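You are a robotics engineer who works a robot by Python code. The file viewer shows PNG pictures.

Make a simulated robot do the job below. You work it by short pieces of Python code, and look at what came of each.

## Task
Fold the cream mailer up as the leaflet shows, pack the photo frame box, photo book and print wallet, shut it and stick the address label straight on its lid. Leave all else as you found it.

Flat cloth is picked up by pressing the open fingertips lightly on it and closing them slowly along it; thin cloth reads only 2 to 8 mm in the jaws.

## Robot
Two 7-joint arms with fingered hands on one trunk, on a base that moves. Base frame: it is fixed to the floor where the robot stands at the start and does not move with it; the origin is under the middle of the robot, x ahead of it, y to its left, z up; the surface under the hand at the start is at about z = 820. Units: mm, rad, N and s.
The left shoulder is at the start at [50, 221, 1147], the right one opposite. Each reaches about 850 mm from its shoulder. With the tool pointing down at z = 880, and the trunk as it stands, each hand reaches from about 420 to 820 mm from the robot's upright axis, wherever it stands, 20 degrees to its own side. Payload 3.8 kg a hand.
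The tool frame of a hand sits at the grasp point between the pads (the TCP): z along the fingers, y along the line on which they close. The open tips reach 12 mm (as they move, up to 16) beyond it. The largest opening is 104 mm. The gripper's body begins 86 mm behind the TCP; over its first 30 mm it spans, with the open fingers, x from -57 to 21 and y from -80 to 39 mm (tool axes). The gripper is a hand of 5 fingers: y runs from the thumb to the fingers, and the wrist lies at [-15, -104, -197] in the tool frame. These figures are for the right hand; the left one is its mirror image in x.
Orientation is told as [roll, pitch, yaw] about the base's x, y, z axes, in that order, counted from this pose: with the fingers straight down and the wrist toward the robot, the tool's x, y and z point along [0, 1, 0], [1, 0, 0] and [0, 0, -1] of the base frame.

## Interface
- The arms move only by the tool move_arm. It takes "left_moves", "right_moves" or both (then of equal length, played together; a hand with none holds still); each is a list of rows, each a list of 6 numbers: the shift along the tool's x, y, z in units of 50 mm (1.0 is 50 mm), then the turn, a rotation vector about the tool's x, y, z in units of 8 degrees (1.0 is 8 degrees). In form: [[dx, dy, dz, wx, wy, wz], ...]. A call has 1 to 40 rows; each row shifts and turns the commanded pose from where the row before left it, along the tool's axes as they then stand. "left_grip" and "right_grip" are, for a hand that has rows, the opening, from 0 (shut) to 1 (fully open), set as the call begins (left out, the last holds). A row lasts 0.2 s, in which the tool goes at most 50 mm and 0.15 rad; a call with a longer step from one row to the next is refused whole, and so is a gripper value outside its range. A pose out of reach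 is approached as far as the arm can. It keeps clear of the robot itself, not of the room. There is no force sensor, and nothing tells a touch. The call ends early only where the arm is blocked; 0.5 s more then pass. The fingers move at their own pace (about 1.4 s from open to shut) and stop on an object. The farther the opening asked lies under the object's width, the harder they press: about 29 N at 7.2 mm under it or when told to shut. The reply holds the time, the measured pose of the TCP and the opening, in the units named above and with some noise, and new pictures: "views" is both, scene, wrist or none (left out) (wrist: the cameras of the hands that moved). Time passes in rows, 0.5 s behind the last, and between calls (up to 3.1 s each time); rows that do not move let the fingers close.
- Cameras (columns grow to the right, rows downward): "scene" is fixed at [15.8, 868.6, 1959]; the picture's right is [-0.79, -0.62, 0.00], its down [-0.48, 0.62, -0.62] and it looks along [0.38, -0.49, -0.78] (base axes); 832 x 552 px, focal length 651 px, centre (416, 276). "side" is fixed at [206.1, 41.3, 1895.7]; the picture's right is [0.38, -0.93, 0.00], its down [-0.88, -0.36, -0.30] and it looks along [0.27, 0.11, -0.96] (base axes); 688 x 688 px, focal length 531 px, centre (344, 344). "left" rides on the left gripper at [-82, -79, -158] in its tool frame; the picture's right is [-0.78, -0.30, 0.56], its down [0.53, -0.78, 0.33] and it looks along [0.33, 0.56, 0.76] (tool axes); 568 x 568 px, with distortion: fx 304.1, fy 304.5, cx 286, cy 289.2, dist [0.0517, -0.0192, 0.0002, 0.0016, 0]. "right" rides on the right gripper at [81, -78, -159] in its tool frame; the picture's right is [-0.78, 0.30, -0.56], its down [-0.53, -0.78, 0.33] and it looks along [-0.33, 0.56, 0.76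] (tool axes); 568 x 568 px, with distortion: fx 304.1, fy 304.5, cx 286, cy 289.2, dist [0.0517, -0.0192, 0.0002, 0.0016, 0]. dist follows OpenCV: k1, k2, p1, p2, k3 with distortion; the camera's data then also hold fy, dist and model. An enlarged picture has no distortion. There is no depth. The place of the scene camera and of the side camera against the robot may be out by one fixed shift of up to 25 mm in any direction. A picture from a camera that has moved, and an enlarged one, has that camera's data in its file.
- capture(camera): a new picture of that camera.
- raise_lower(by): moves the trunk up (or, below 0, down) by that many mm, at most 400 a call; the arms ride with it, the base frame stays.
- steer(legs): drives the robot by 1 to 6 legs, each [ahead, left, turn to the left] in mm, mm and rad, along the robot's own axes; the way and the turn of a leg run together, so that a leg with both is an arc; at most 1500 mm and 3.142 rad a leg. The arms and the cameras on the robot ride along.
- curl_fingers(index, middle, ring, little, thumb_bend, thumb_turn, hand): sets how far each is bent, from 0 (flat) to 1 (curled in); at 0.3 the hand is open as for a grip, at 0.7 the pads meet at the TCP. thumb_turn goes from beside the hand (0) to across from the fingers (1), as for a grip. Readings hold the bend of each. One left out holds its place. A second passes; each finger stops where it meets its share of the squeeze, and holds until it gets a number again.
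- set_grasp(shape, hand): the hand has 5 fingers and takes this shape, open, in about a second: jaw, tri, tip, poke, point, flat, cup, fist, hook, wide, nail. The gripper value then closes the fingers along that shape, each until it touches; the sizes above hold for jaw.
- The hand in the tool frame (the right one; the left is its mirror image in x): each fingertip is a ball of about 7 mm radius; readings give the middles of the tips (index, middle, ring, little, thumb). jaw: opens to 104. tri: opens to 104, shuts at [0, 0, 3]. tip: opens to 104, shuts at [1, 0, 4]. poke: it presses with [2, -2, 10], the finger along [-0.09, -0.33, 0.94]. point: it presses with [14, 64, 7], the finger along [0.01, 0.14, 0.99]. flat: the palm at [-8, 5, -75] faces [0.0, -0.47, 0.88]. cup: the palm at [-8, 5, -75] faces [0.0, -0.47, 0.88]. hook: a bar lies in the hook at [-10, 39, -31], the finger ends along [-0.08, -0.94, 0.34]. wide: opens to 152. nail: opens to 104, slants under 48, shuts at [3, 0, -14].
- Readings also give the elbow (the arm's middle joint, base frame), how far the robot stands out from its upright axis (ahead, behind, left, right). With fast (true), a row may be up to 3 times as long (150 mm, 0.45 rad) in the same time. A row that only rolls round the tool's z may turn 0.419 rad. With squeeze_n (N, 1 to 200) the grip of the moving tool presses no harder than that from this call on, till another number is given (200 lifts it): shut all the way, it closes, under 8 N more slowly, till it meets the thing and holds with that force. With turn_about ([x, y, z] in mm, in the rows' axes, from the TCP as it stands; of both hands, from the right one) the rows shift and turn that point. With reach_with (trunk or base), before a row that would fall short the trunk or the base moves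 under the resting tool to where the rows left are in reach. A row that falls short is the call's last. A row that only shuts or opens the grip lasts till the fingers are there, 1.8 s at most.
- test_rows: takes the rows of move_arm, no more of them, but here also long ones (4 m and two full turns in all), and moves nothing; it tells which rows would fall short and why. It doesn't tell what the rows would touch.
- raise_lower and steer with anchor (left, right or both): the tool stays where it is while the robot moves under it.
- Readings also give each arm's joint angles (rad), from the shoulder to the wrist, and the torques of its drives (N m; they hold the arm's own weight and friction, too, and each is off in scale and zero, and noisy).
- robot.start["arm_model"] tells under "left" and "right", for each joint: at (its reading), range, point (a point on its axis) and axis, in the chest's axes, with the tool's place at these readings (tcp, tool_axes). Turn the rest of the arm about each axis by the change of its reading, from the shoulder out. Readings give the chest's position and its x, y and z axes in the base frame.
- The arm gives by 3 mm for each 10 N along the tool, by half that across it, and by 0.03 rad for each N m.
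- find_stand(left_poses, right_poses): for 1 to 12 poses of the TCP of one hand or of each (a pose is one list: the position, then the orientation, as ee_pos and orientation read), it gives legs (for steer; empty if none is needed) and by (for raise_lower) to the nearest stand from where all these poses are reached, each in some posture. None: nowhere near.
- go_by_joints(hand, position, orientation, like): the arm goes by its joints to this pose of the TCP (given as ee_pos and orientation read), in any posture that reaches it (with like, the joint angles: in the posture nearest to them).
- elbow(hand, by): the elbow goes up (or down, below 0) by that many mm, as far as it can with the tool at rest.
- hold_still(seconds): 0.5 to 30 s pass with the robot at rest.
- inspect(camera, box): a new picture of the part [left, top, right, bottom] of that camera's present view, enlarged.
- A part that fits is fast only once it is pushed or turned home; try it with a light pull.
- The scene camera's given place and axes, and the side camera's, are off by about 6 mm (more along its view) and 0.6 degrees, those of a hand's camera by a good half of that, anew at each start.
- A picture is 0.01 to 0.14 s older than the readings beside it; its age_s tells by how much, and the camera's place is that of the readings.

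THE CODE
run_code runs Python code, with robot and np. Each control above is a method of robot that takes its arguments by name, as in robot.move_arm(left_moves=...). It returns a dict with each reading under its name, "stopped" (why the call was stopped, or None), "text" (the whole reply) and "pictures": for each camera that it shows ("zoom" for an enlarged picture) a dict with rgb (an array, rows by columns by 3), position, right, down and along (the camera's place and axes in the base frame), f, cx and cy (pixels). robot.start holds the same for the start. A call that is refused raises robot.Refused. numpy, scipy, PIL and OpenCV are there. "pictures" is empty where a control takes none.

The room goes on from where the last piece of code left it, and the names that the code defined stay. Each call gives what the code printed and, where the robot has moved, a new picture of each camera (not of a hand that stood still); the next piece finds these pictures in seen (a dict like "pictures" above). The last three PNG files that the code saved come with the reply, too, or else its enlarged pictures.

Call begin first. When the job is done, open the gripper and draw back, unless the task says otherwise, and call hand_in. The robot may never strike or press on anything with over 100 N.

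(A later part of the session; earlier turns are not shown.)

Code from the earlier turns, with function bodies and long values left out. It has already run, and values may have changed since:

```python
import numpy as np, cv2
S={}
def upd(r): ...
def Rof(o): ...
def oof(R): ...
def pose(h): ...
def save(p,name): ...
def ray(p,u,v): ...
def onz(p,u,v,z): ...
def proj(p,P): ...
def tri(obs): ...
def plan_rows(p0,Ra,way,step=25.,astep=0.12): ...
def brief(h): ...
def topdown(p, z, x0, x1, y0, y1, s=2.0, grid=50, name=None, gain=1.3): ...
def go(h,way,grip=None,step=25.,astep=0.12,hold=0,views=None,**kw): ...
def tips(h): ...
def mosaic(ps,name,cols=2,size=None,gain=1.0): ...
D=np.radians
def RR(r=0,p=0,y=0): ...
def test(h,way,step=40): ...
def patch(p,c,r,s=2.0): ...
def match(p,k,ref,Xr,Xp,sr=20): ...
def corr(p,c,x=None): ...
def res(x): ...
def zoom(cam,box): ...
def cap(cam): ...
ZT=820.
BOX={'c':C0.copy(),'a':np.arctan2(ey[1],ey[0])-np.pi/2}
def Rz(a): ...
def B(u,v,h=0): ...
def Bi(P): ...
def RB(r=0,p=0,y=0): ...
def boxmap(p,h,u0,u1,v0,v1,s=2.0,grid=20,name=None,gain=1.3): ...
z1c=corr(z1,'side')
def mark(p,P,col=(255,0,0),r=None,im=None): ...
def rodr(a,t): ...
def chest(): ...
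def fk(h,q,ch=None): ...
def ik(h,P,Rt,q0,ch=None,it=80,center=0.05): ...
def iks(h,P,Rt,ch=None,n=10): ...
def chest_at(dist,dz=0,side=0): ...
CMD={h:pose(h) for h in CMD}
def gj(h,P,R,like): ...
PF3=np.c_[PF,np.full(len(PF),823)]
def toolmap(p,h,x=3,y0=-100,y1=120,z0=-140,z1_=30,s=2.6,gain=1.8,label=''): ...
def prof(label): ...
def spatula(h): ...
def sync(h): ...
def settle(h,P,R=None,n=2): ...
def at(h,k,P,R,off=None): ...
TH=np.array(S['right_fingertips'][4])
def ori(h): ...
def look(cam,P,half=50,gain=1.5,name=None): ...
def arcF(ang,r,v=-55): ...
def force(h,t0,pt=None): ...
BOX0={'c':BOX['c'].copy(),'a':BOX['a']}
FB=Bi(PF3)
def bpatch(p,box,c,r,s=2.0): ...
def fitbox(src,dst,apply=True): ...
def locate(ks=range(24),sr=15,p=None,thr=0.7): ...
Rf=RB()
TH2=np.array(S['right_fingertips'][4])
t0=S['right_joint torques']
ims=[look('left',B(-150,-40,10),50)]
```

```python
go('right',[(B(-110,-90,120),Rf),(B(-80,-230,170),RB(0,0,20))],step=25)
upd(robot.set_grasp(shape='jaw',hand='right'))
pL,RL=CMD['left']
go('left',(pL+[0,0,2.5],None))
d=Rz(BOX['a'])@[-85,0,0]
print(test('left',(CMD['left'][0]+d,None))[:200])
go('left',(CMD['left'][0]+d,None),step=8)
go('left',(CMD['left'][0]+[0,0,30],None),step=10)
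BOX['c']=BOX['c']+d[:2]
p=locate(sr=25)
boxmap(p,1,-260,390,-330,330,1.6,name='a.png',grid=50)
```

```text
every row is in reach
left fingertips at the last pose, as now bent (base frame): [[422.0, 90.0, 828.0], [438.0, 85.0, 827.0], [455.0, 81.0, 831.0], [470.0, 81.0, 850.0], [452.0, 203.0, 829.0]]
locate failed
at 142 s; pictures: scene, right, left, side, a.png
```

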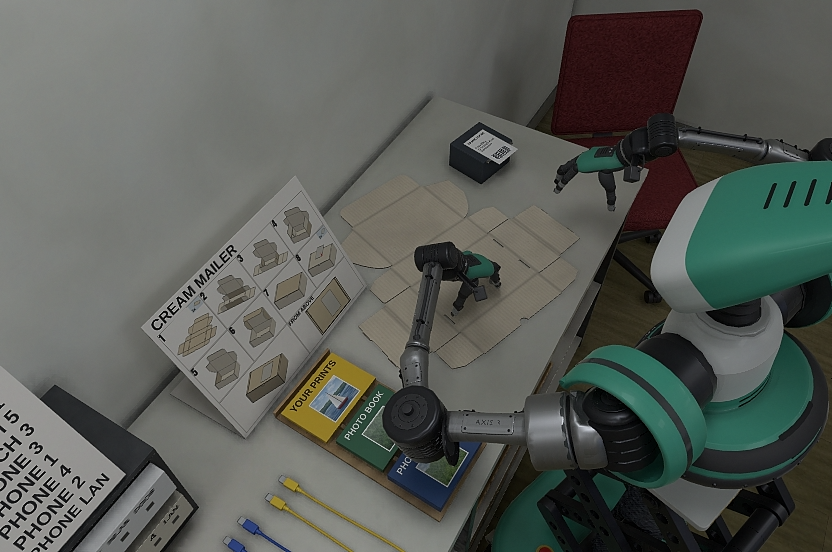

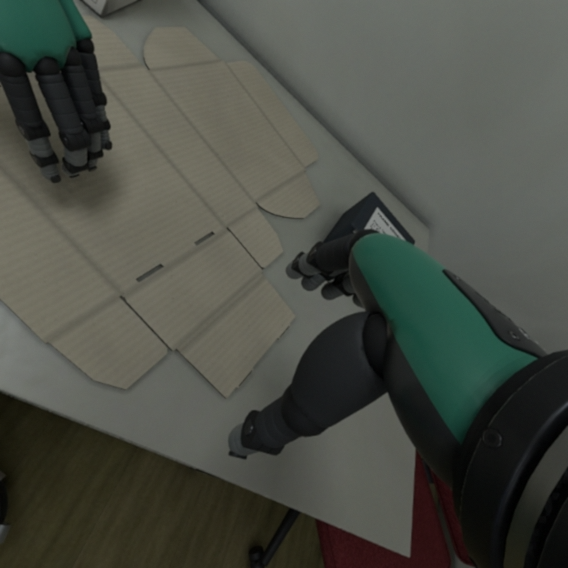

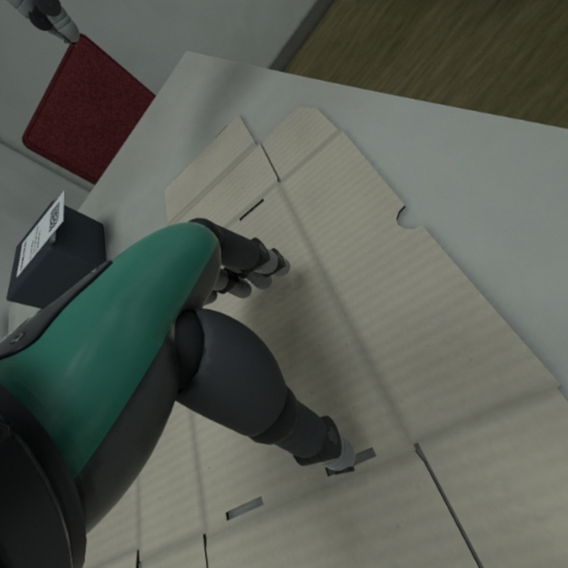

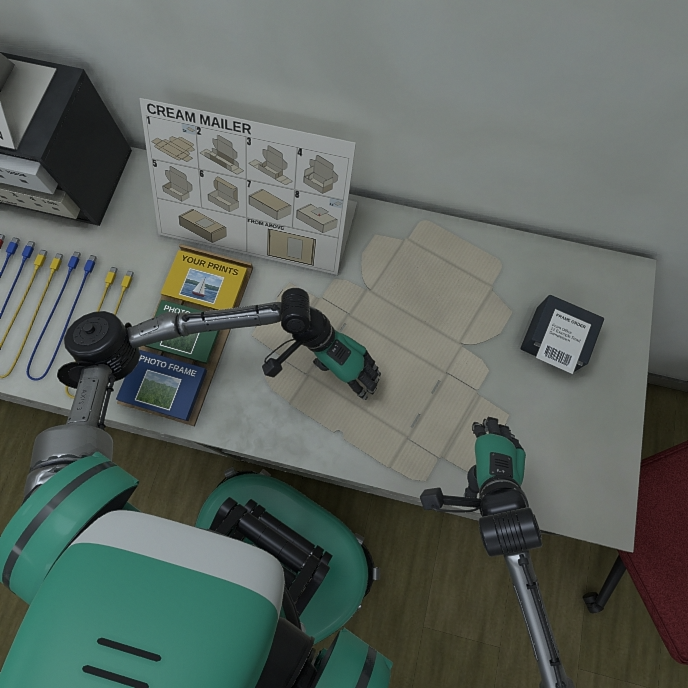

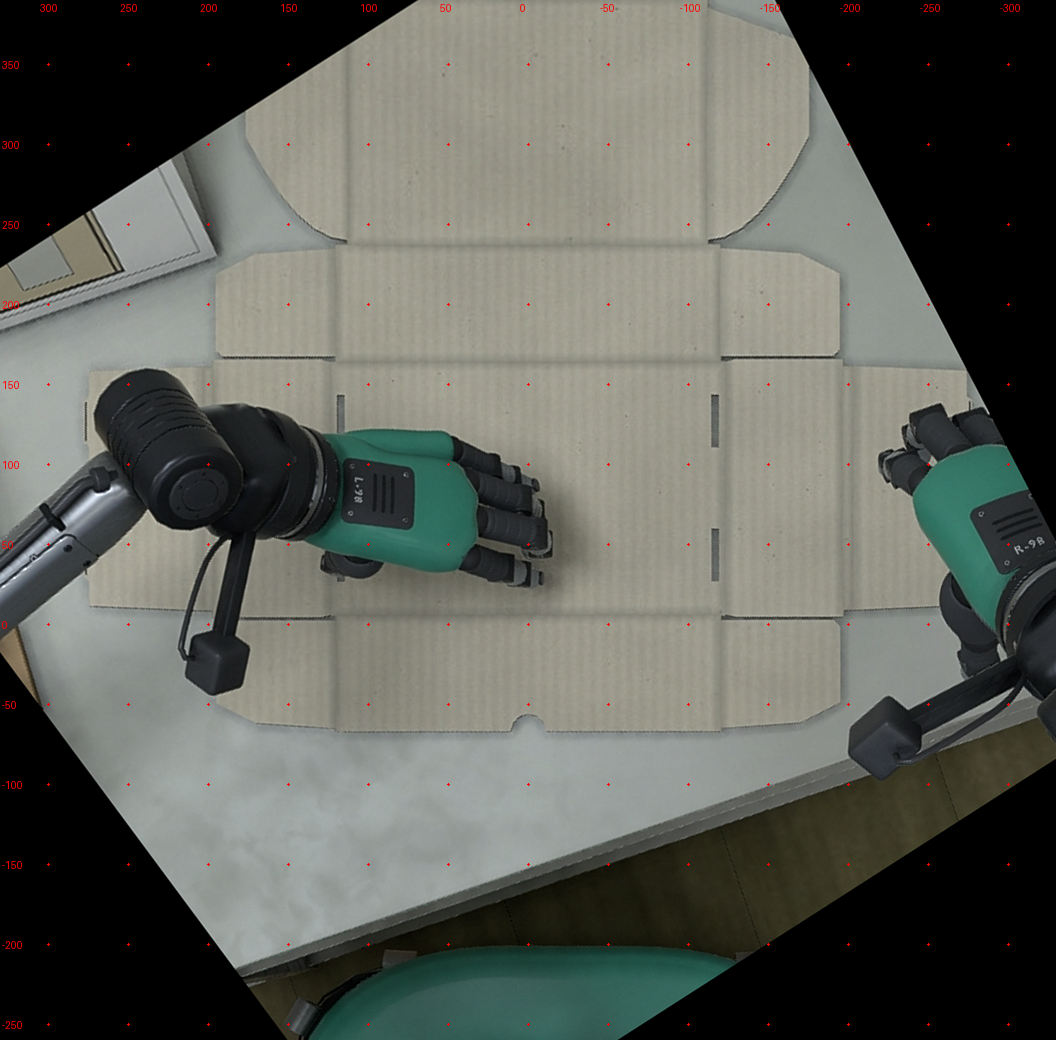

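```python
BOX['c']=BOX['c']-d[:2]
print(S['left_fingertips'],Bi(tips('left')))
go('left',(CMD['left'][0],None),grip=0.9); go('left',(CMD['left'][0],None),grip=0.97)
RL=RB(0,0,-90)
go('left',(B(20,30,30),RL)); settle('left',B(20,30,18),RL); t0=S['left_joint torques']; print(Bi(tips('left')))
for hh in (14,12,10):
    go('left',(B(20,30,hh),None)); print(hh,Bi(pose('left')[0]),Bi(tips('left'))[:,2],force('left',t0))
for uu in (15,10,0):
    go('left',(B(uu,30,10),None),step=5); print(uu,Bi(pose('left')[0]),Bi(tips('left'))[:,2],force('left',t0))
p=locate(sr=25)
```

```text
[[-5.9, 58.5, 3.4], [11.6, 59.0, 5.1], [27.9, 60.0, -0.2], [43.4, 57.3, -19.3], [-0.1, -60.6, 1.8]] [[-61.   -5.3  37.7]
 [-43.5  -6.1  36. ]
 [-27.2  -7.4  41.2]
 [-11.6  -5.   60.3]
 [-53.1 113.7  39.3]]
[[ 12.7 -23.6  14. ]
 [ 30.1 -25.9  13.9]
 [ 47.8 -25.8  17.2]
 [ 62.4 -22.9  35.4]
 [ 18.3  91.4  14.7]]
14 [20.  31.6 16.2] [12.8 12.7 16.  34.2 13.5] [-0.  -0.1 -0.5]
12 [19.  31.4 13.7] [10.6  9.6 13.8 32.  10.7] [-1.7 -0.3 -2.7]
10 [19.4 31.6 13.5] [10.7 10.3 14.  32.2 10.2] [-2.5  0.1 -6.7]
15 [14.4 29.5 14.3] [11.5 10.2 14.8 33.  10.9] [-3.4  0.6 -6. ]
10 [ 9.  30.9 12.8] [10.2  9.7 13.6 31.8  9.3] [-4.8  0.8 -7.9]
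0 [ 0.4 30.9 13.4] [10.8 10.1 14.2 32.4 11.2] [-4.6  1.9 -7.3]
locate n 18 shift [-0.5 -0. ] turn 0.01 res 0.4 -> [483.   82.3] -10.89
at 153 s; pictures: scene, left, side, 229_zoom.png
```

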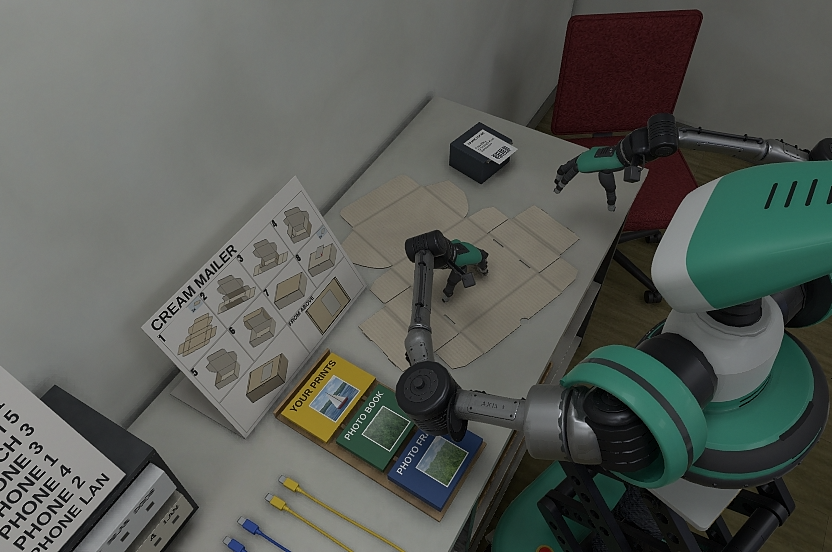

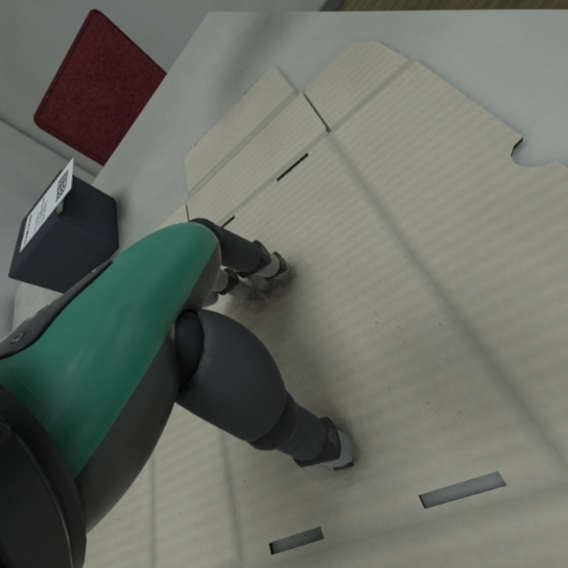

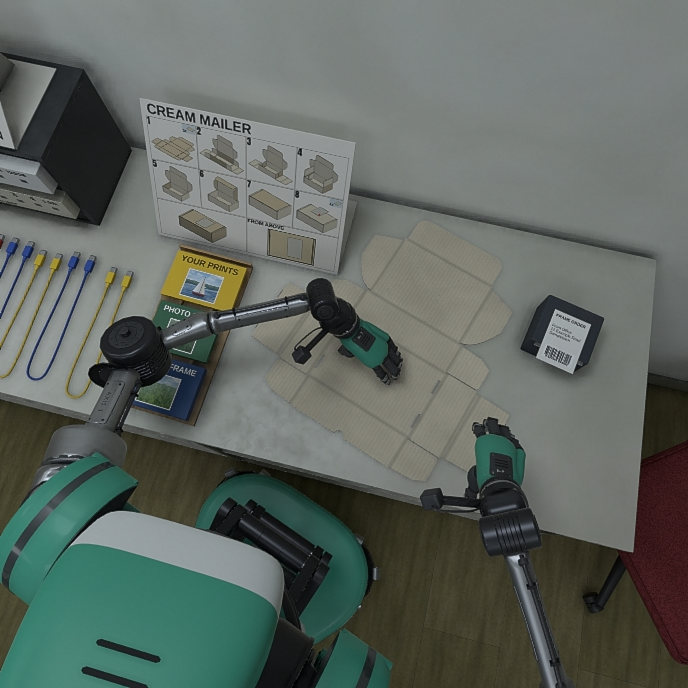

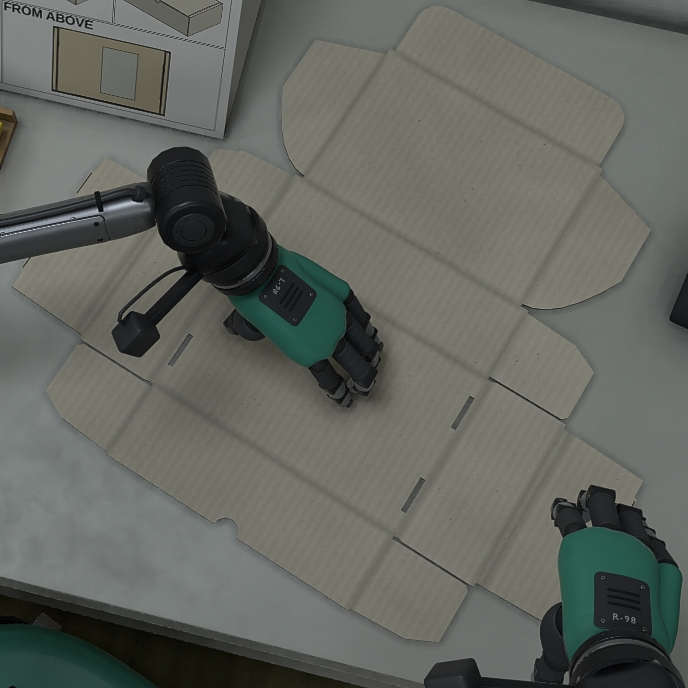

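```python
def spatula(h):
    upd(robot.set_grasp(shape='nail',hand=h)); go(h,(CMD[h][0],None),grip=0.42)
    upd(robot.curl_fingers(index=0.0,middle=0.0,ring=0.0,little=0.0,hand=h)); upd(robot.curl_fingers(index=0.0,middle=0.0,ring=0.0,little=0.0,hand=h)); upd(robot.curl_fingers(index=0.0,middle=0.0,ring=0.0,little=0.0,hand=h)); upd(robot.hold_still(seconds=1.2))
    print(S[h+'_fingertips']); return np.array(S[h+'_fingertips'][4])
go('left',[(B(0,30,25),None),(B(48,0,25),None),(B(48,0,15),None)],step=15); tl=S['left_joint torques']
go('left',(B(48,0,8),None),step=3); print('hold',force('left',tl))
TH=spatula('right')
Rf=RB(0,-11,0)
way=[at('right',4,B(-166,-60,110),Rf,TH),at('right',4,B(-166,-35,20),Rf,TH)]
t=test('right',way+[at('right',4,B(-166,-35,5),Rf,TH)]); print(t[:400])
```

```text
hold [ -0.8  -1.8 -11. ]
[[12.2, 95.9, -24.8], [-11.5, 106.0, -18.6], [-32.2, 97.5, -24.3], [-52.3, 76.1, -37.1], [0.8, -29.7, -15.5]]
every row is in reach
right fingertips at the last pose, as now bent (base frame): [[436.0, 67.0, 859.0], [442.0, 42.0, 855.0], [429.0, 23.0, 858.0], [402.0, 7.0, 866.0], [314.0, 80.0, 825.0]]
at 166 s; pictures: scene, right, left, side
```

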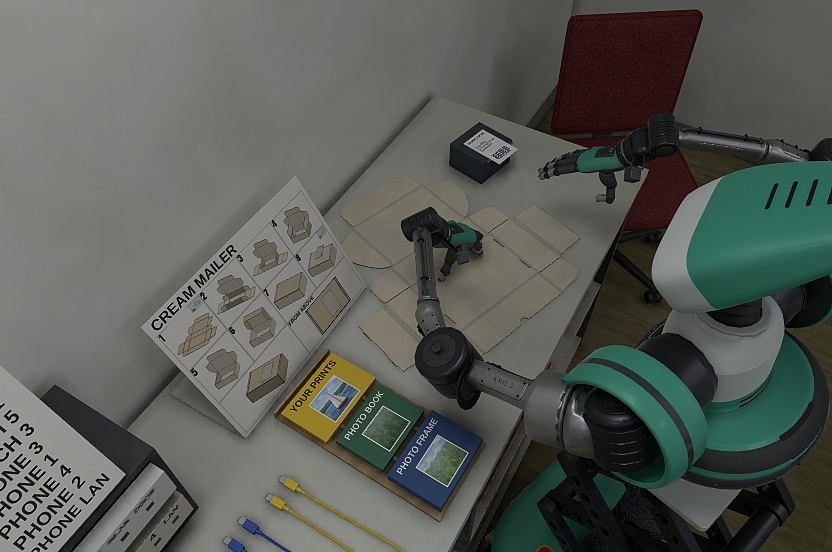

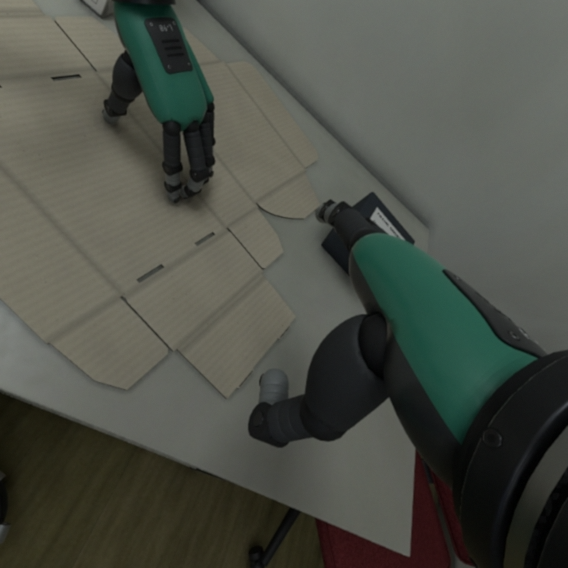

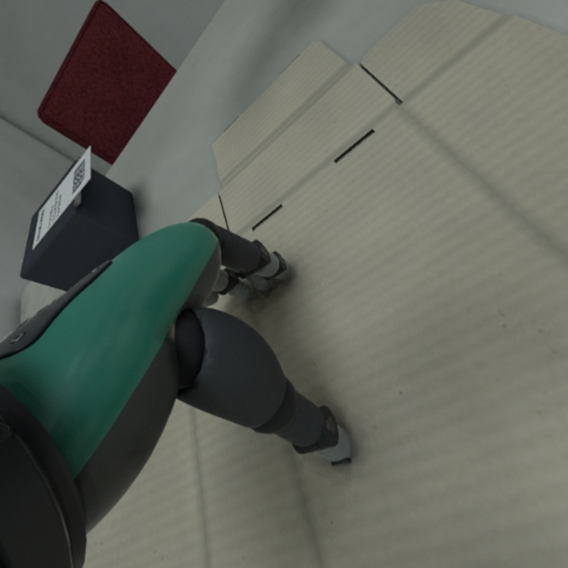

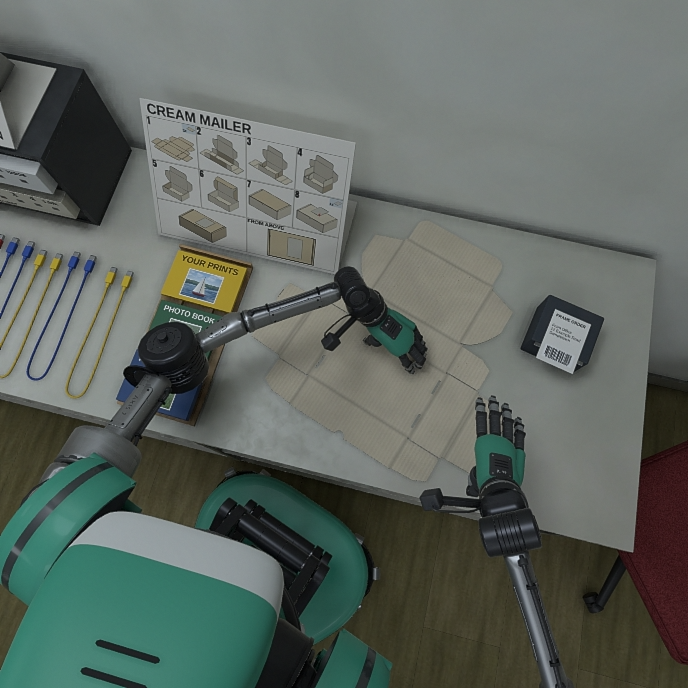

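```python
go('right',way,step=25); settle('right',*at('right',4,B(-166,-35,13),Rf,TH)); t0=S['right_joint torques']
def rep(h,k=4,lab=''): print(lab,Bi(tips(h))[k],'F',force(h,t0,tips(h)[k]),S[h+'_fingertips'][k],ori(h))
go('right',at('right',4,B(-166,-35,6.5),Rf,TH)); rep('right')
go('right',at('right',4,B(-153,-35,6.5),Rf,TH),step=4); rep('right')
ims=[look('right',B(-152,-20,8),35)]
for a_ in (6,9,12,16,22):
    go('right',at('right',4,arcF(a_,73.5,-35),Rf,TH),step=10); rep('right',lab=a_)
    ims.append(look('right',arcF(a_,73.5,-20),35))
mosaic(ims,'a.png',cols=3)
```

```text
[-166.6  -34.2    8.5] F [ 0.7  0.5 -4.8] [0.8, -29.7, -15.5] [  0.2 -11.2   0.2]
 [-157.4  -32.     8.4] F [ 1.7  0.3 -3.6] [0.8, -29.7, -15.5] [  0.2 -11.    0.3]
6 [-155.8  -33.2    7.6] F [ 2.2 -0.   0.7] [1.0, -31.6, -13.8] [  0.2 -11.1   0.2]
9 [-155.1  -33.    10.8] F [ 2.6 -0.8  1.8] [1.0, -31.6, -13.8] [  0.2 -11.1   0.2]
12 [-154.1  -32.9   17. ] F [ 0.9  0.3 -0.2] [0.8, -30.6, -15.3] [  0.1 -11.2   0.2]
16 [-153.5  -33.3   20.4] F [ 0.1 -0.1  0.2] [0.8, -30.6, -15.3] [  0.1 -11.2   0.2]
22 [-150.4  -32.7   27.1] F [ 0.9 -0.   0.2] [0.8, -30.6, -15.3] [  0.1 -11.2   0.2]
at 175 s; pictures: scene, right, side, a.png
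```

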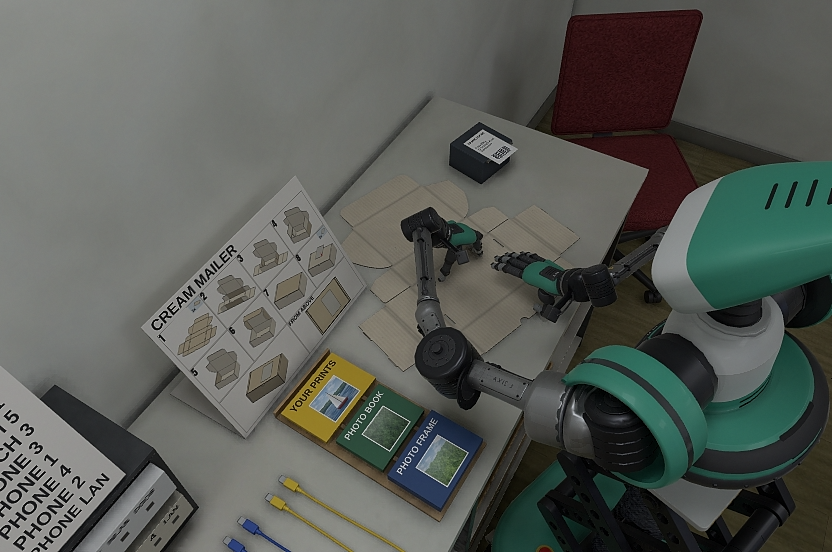

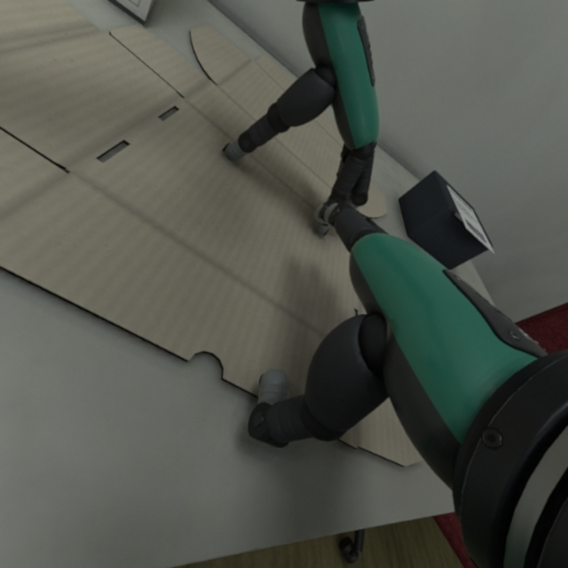

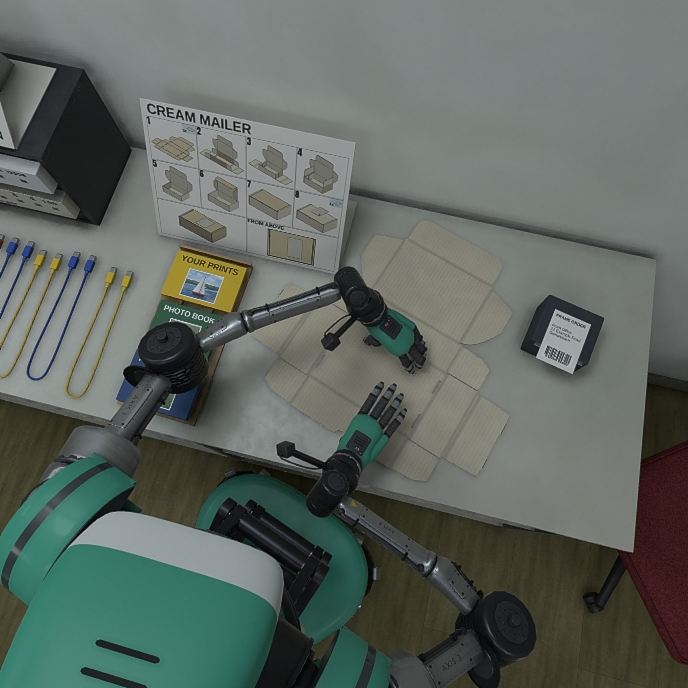

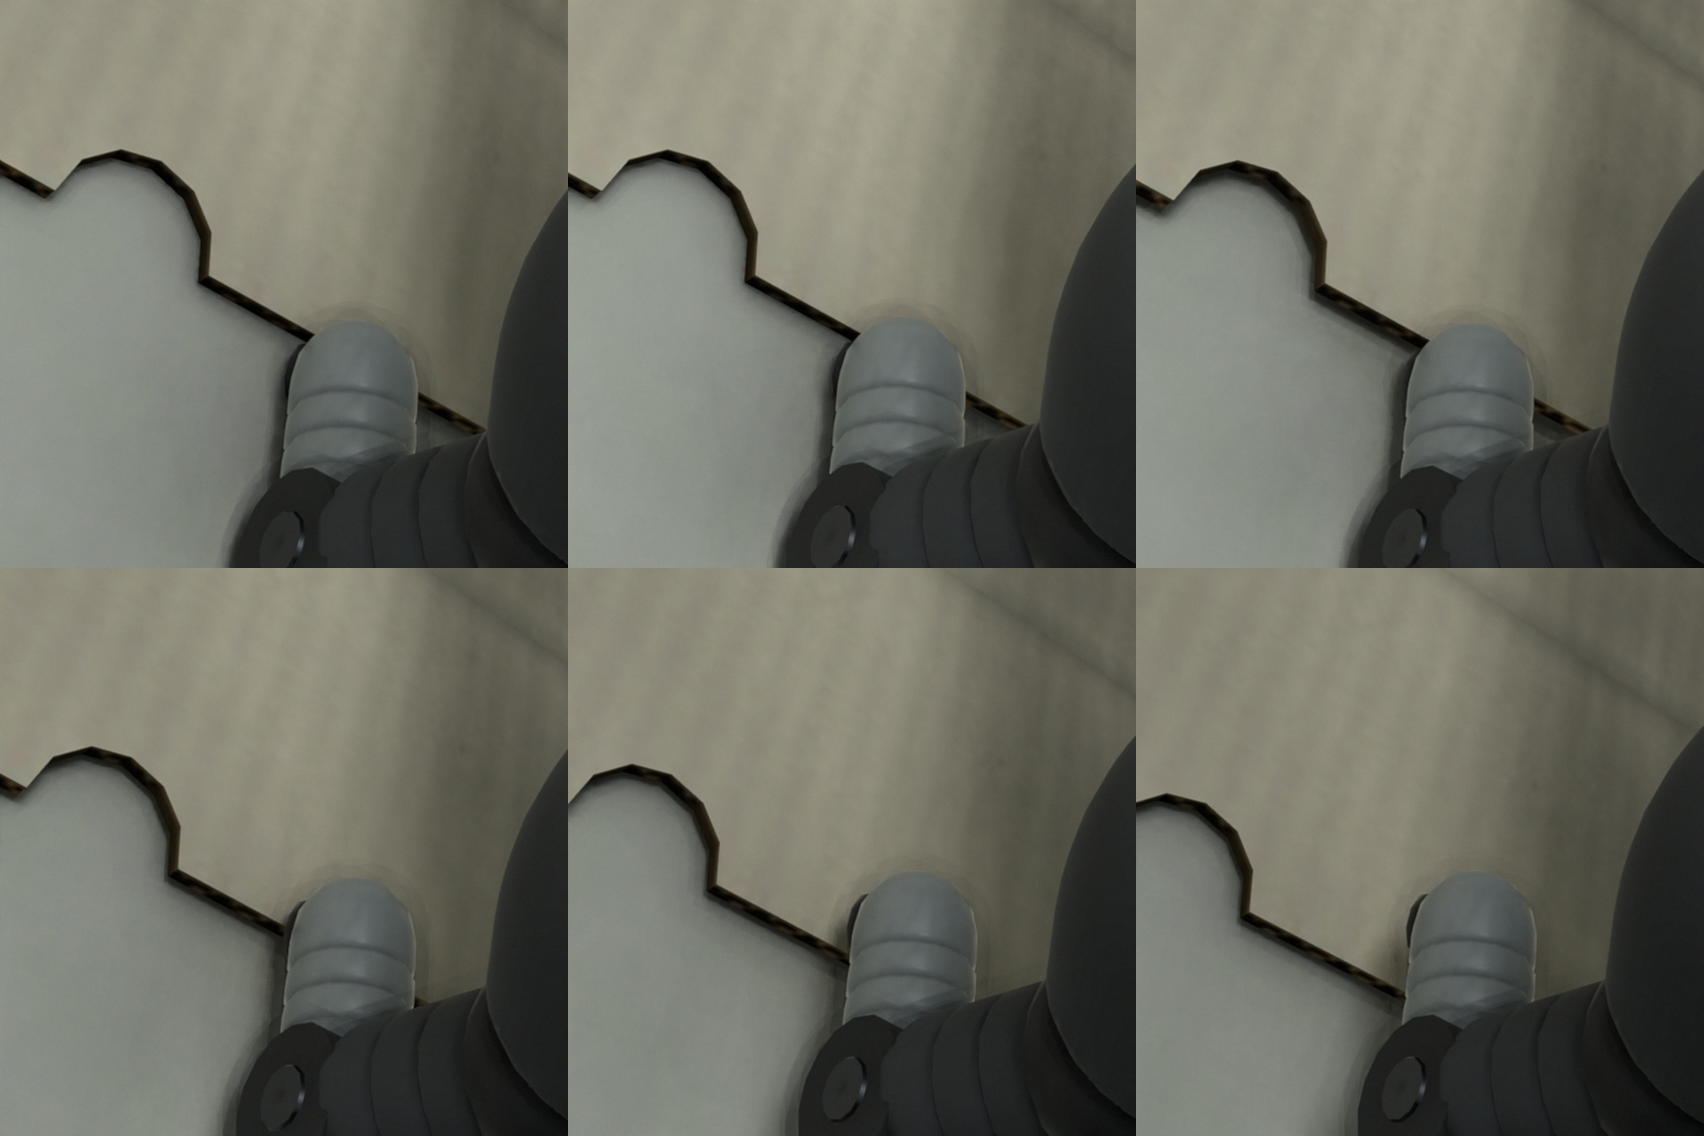

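```python
a=look('right',B(-150,0,3),35); b=look('left',B(-150,0,3),35)
pts=[B(-152,11,3),B(-152,-11,3),B(-141,0,3)]
mosaic([mark(a,pts),mark(b,pts)],'b.png')
go('right',[at('right',4,B(-166,-35,25),Rf,TH),at('right',4,B(-166,-35,12),Rf,TH)],step=10); t0=S['right_joint torques']
go('right',at('right',4,B(-166,-35,6.5),Rf,TH)); rep('right')
go('right',at('right',4,B(-148,-35,6.5),Rf,TH),step=4); rep('right')
ims=[look('right',B(-152,-20,8),35)]
for a_ in (6,9,12,16,22):
    go('right',at('right',4,arcF(a_,69,-35),Rf,TH),step=10); rep('right',lab=a_)
    ims.append(look('right',arcF(a_,73.5,-20),35))
mosaic(ims,'a.png',cols=3)
```

```text
[-168.8  -32.7    7.6] F [ 0.8  0.9 -5.7] [0.8, -30.6, -15.3] [  0.1 -11.2   0.2]
 [-156.4  -34.     8.6] F [ 6.8  0.1 -6. ] [0.5, -32.1, -14.5] [  0.2 -10.8   0.3]
6 [-155.2  -33.5    7.9] F [ 3.8 -0.7 -0.3] [0.5, -32.1, -14.5] [  0.2 -10.9   0.3]
9 [-153.   -34.4    9.2] F [ 3.  -0.8  2.7] [0.5, -32.1, -14.5] [  0.1 -10.9   0.3]
12 [-153.5  -33.2   13.5] F [ 3.7 -0.6  3.3] [0.5, -32.1, -14.5] [  0.1 -11.1   0.3]
16 [-154.1  -30.9   17.4] F [5.4 0.6 2.1] [1.7, -33.5, -14.5] [  0.1 -11.1   0.3]
22 [-151.6  -32.2   23.3] F [ 5.4 -0.1  2.9] [1.7, -33.5, -14.5] [  0.1 -10.9   0.3]
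at 181 s; pictures: scene, side, b.png, a.png
```

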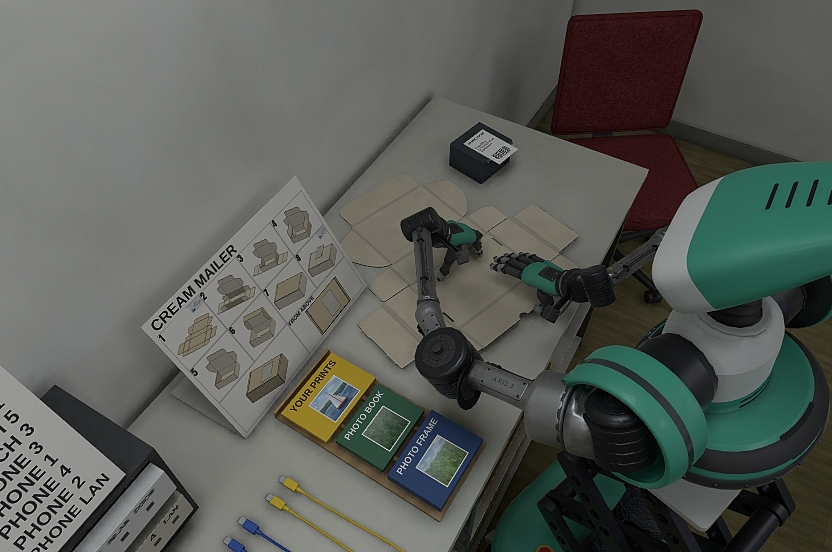

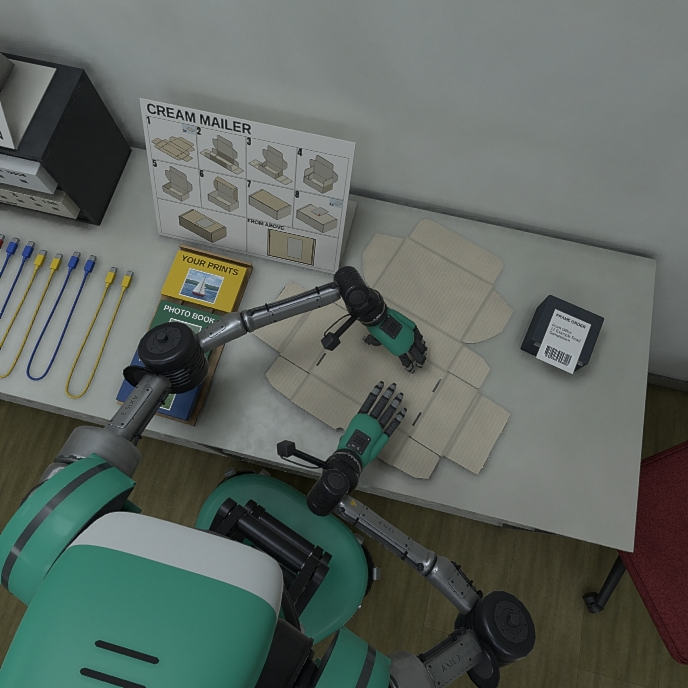

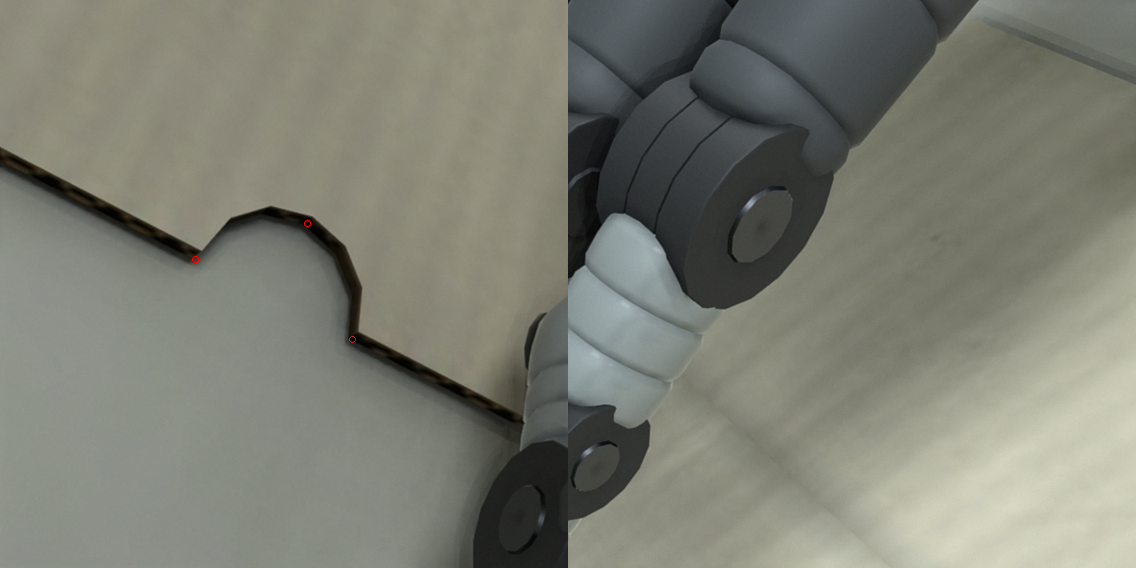

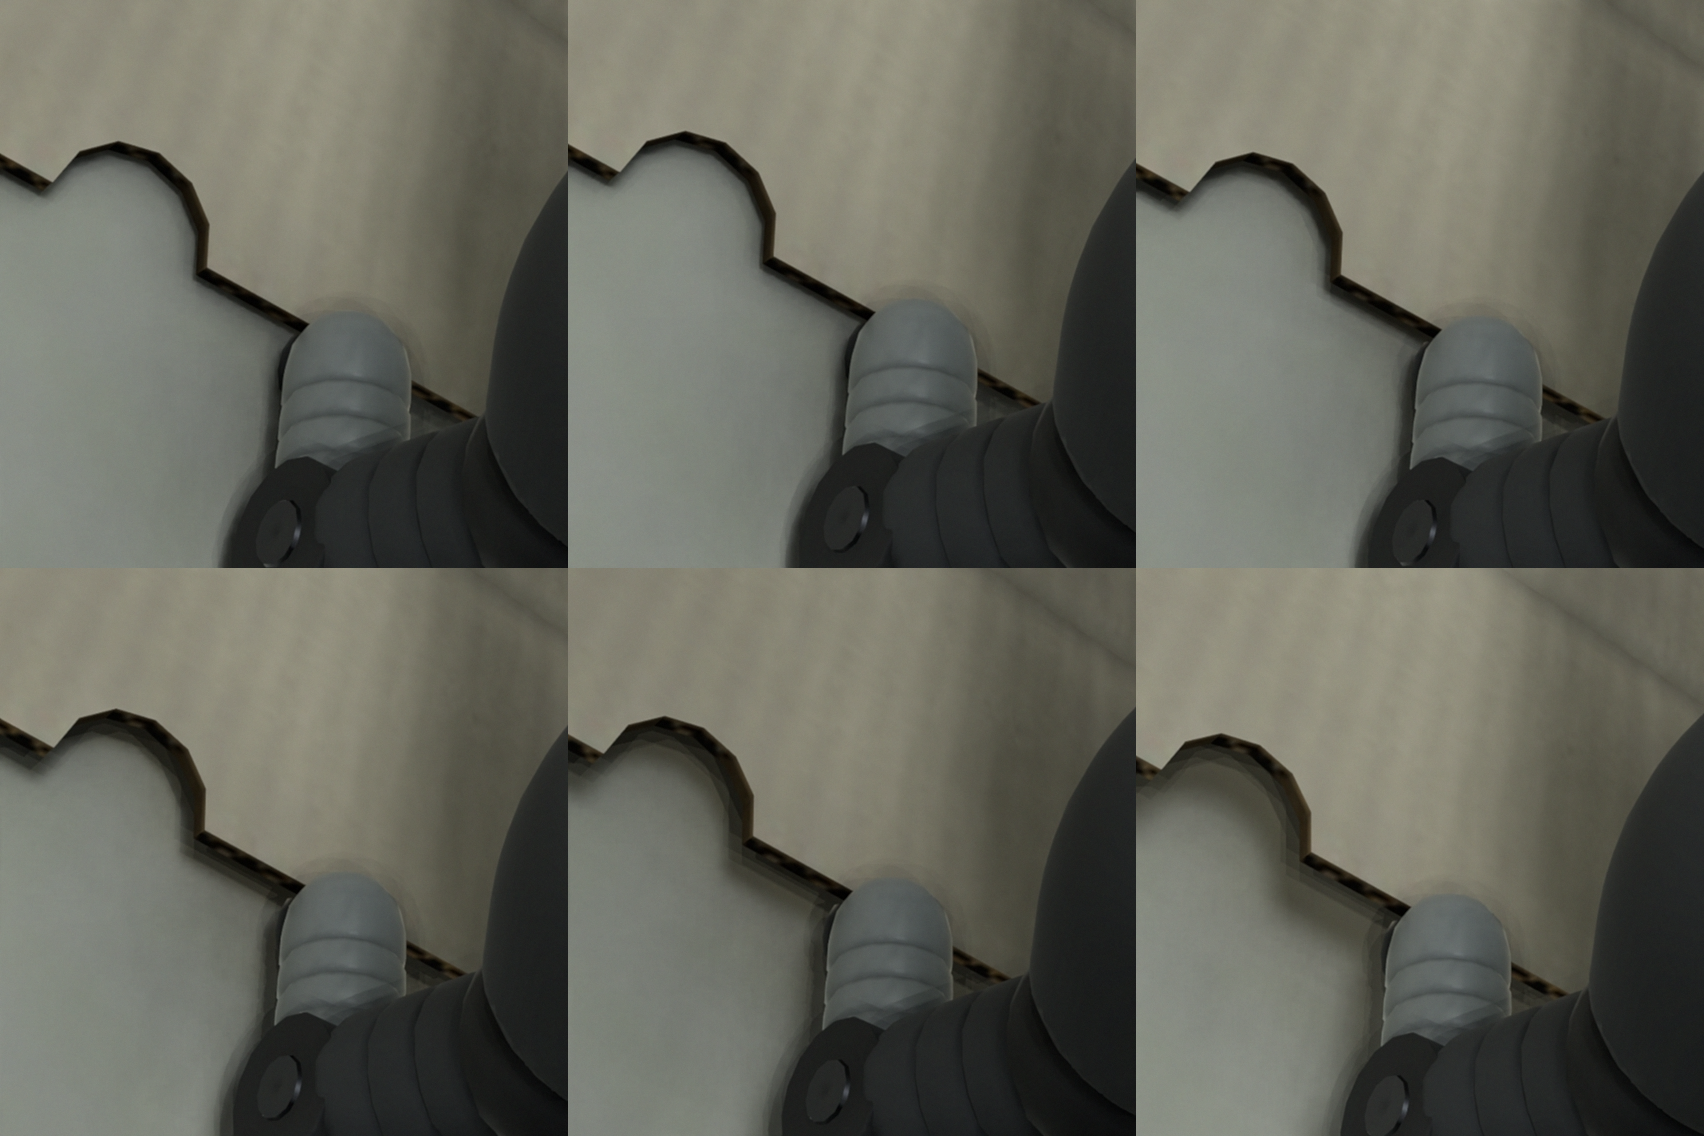

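```python
a=look('scene',B(-40,60,10),170); b=cap('right'); c=cap('left')
save(a,'a.png'); mosaic([b,c],'b.png',gain=1.4)
print(Bi(tips('left')),force('left',tl))
```

```text
[[ 44.6 -55.   10.5]
 [ 62.4 -57.2  11. ]
 [ 79.7 -57.2  13.9]
 [ 94.2 -54.1  32.2]
 [ 50.9  57.5  10.6]] [-5.   1.6 -8.8]
at 181 s; pictures: a.png, b.png
```

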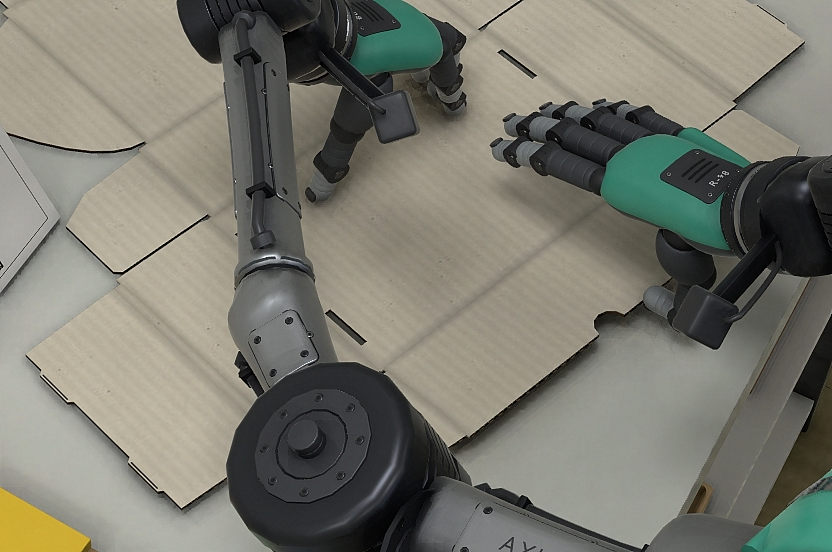

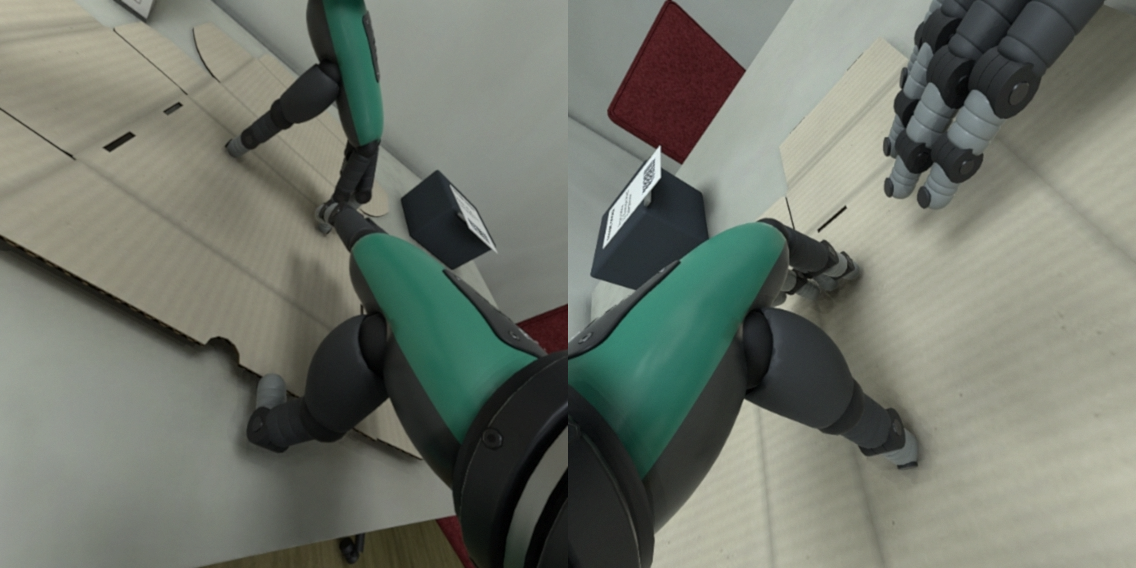

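```python
go('right',[at('right',4,arcF(10,71,-35),Rf,TH),at('right',4,B(-155,-35,8),Rf,TH),at('right',4,B(-170,-35,9),Rf,TH),at('right',4,B(-170,-60,90),Rf,TH)],step=10)
for i in range(2): upd(robot.curl_fingers(index=0.95,middle=0.95,ring=0.95,little=0.95,hand='right'))
upd(robot.hold_still(seconds=1.5)); print(S['right_fingertips'])
go('left',(B(48,0,40),None),step=10)
p=locate()
RL=RB(0,0,-90); Rf=RB(0,-11,0)
go('left',(B(-8,-5,30),RL),grip=0.9); go('left',(B(-8,-5,25),RL),grip=1.0); settle('left',B(-8,-5,17),RL); tl=S['left_joint torques']
go('left',(B(-8,-5,5),None),step=3); print('hold',force('left',tl),Bi(tips('left')))
mosaic([look('right',B(-150,0,3),50),cap('right')],'a.png')
```

```text
[[4.5, -17.5, -31.2], [-9.3, -14.5, -44.8], [-23.5, -18.6, -47.0], [-34.7, -17.2, -50.3], [0.8, -29.9, -15.3]]
locate n 18 shift [ 4.  -0.5] turn 0.00 res 0.0 -> [486.9  81. ] -10.89
hold [  0.2   0.5 -11.4] [[-14.7 -64.7   9.9]
 [  2.1 -64.5  10.4]
 [ 19.9 -64.   13.5]
 [ 34.3 -61.8  32.9]
 [ -9.2  54.8  10. ]]
at 194 s; pictures: scene, right, left, side, a.png
```

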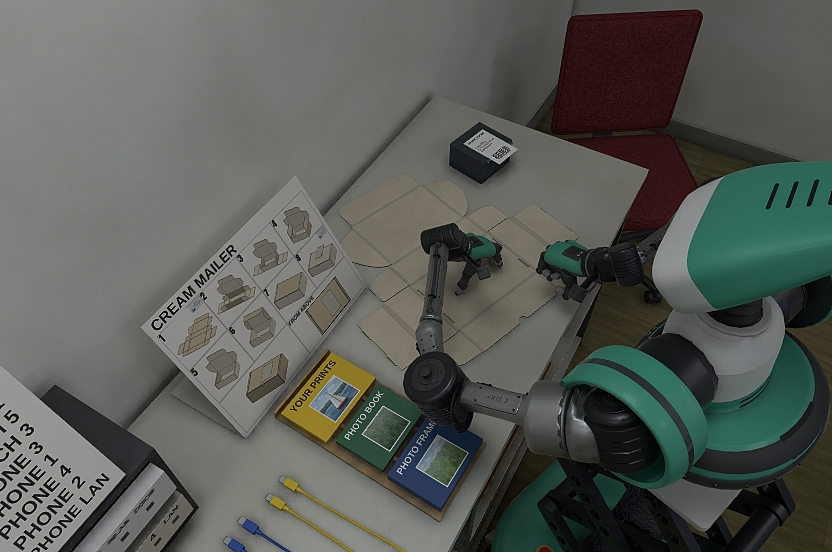

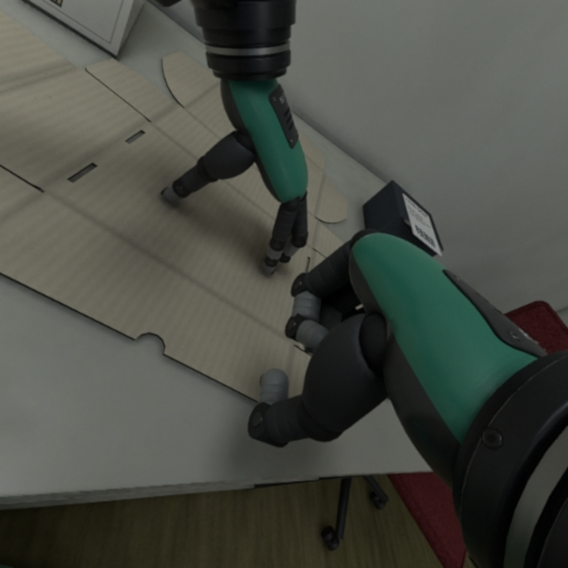

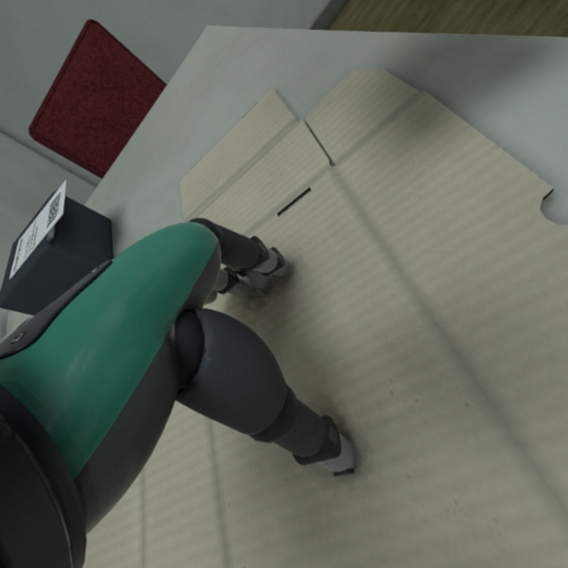

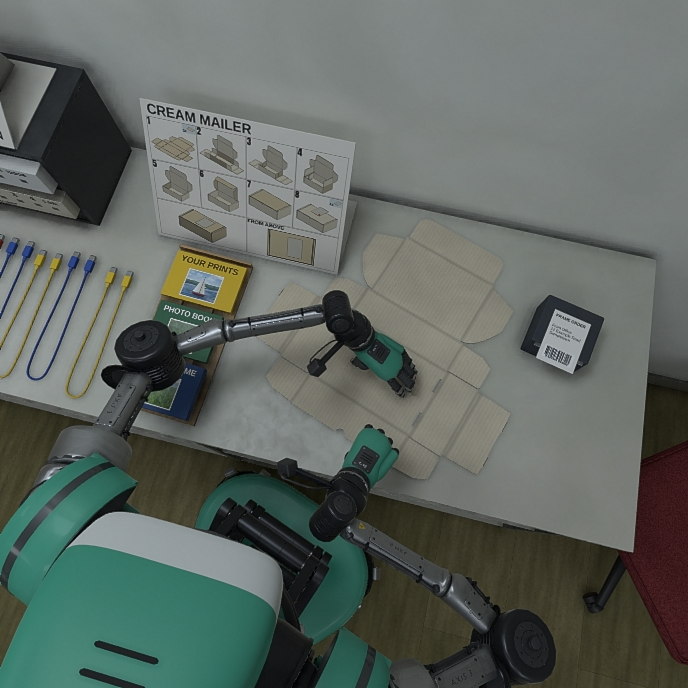

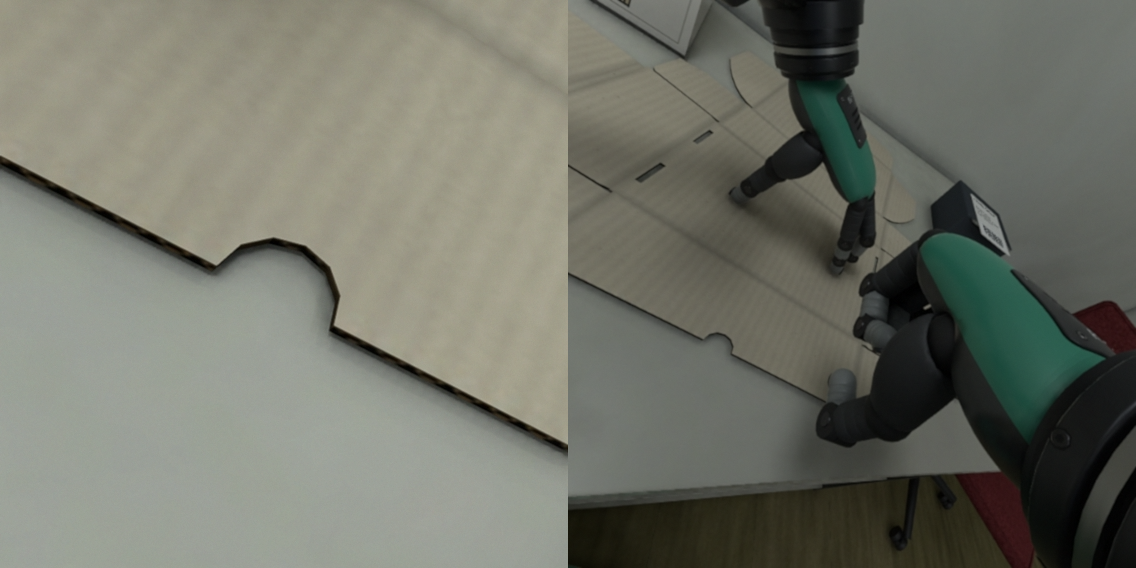

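```python
for hh in (2,-1):
    go('left',(B(-8,-5,hh),None),step=3); print('hold',force('left',tl),Bi(tips('left'))[:,2],S['left_fingertips'][0],S['left_fingertips'][4])
TH=np.array(S['right_fingertips'][4])
go('right',[at('right',4,B(-168,-28,25),Rf,TH)],step=15); settle('right',*at('right',4,B(-168,-28,13),Rf,TH)); t0=S['right_joint torques']
go('right',at('right',4,B(-168,-28,6.5),Rf,TH)); rep('right')
go('right',at('right',4,B(-146,-28,6.5),Rf,TH),step=4); rep('right')
ims=[]
for a_ in (12,20,28,36):
    go('right',at('right',4,arcF(a_,66,-28),RB(0,-11+max(0,a_-12)*0.5,0),TH),step=5); rep('right',lab=a_)
    ims.append(look('left',B(-110,0,20),100))
mosaic(ims,'a.png',cols=2)
```

```text
hold [  0.9  -0.8 -18.6] [10.4  9.1 14.2 33.5  9.4] [-6.5, 59.6, 3.4] [-0.9, -59.8, 1.1]
hold [  1.8  -1.6 -24.6] [10.3  9.9 14.1 33.5  8.7] [-6.5, 59.6, 3.4] [-0.9, -59.8, 1.1]
 [-166.6  -27.1    8.6] F [ 0.3  0.  -1.2] [0.8, -29.9, -15.3] [ -0.  -10.9  -0.3]
 [-152.5  -25.9    7.2] F [13.7  1.2 -6.7] [1.1, -33.5, -14.1] [  0.3 -10.8  -0.2]
12 [-150.8  -25.9   11.9] F [12.9  0.1  0.8] [2.1, -35.2, -11.8] [  0.3 -10.9  -0.2]
20 [-148.6  -26.    21.3] F [11.8  0.4  1.4] [2.1, -35.2, -11.8] [ 0.1 -6.9 -0.1]
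28 [-136.5  -27.1   33.4] F [ 1.   0.2 -0.2] [0.9, -29.6, -14.1] [ 0.2 -3.4 -0.4]
36 [-130.4  -25.7   40.1] F [ 0.6 -0.1  1.7] [0.9, -29.6, -14.1] [ 0.2  0.9 -0.3]
at 208 s; pictures: scene, right, left, side, a.png
```

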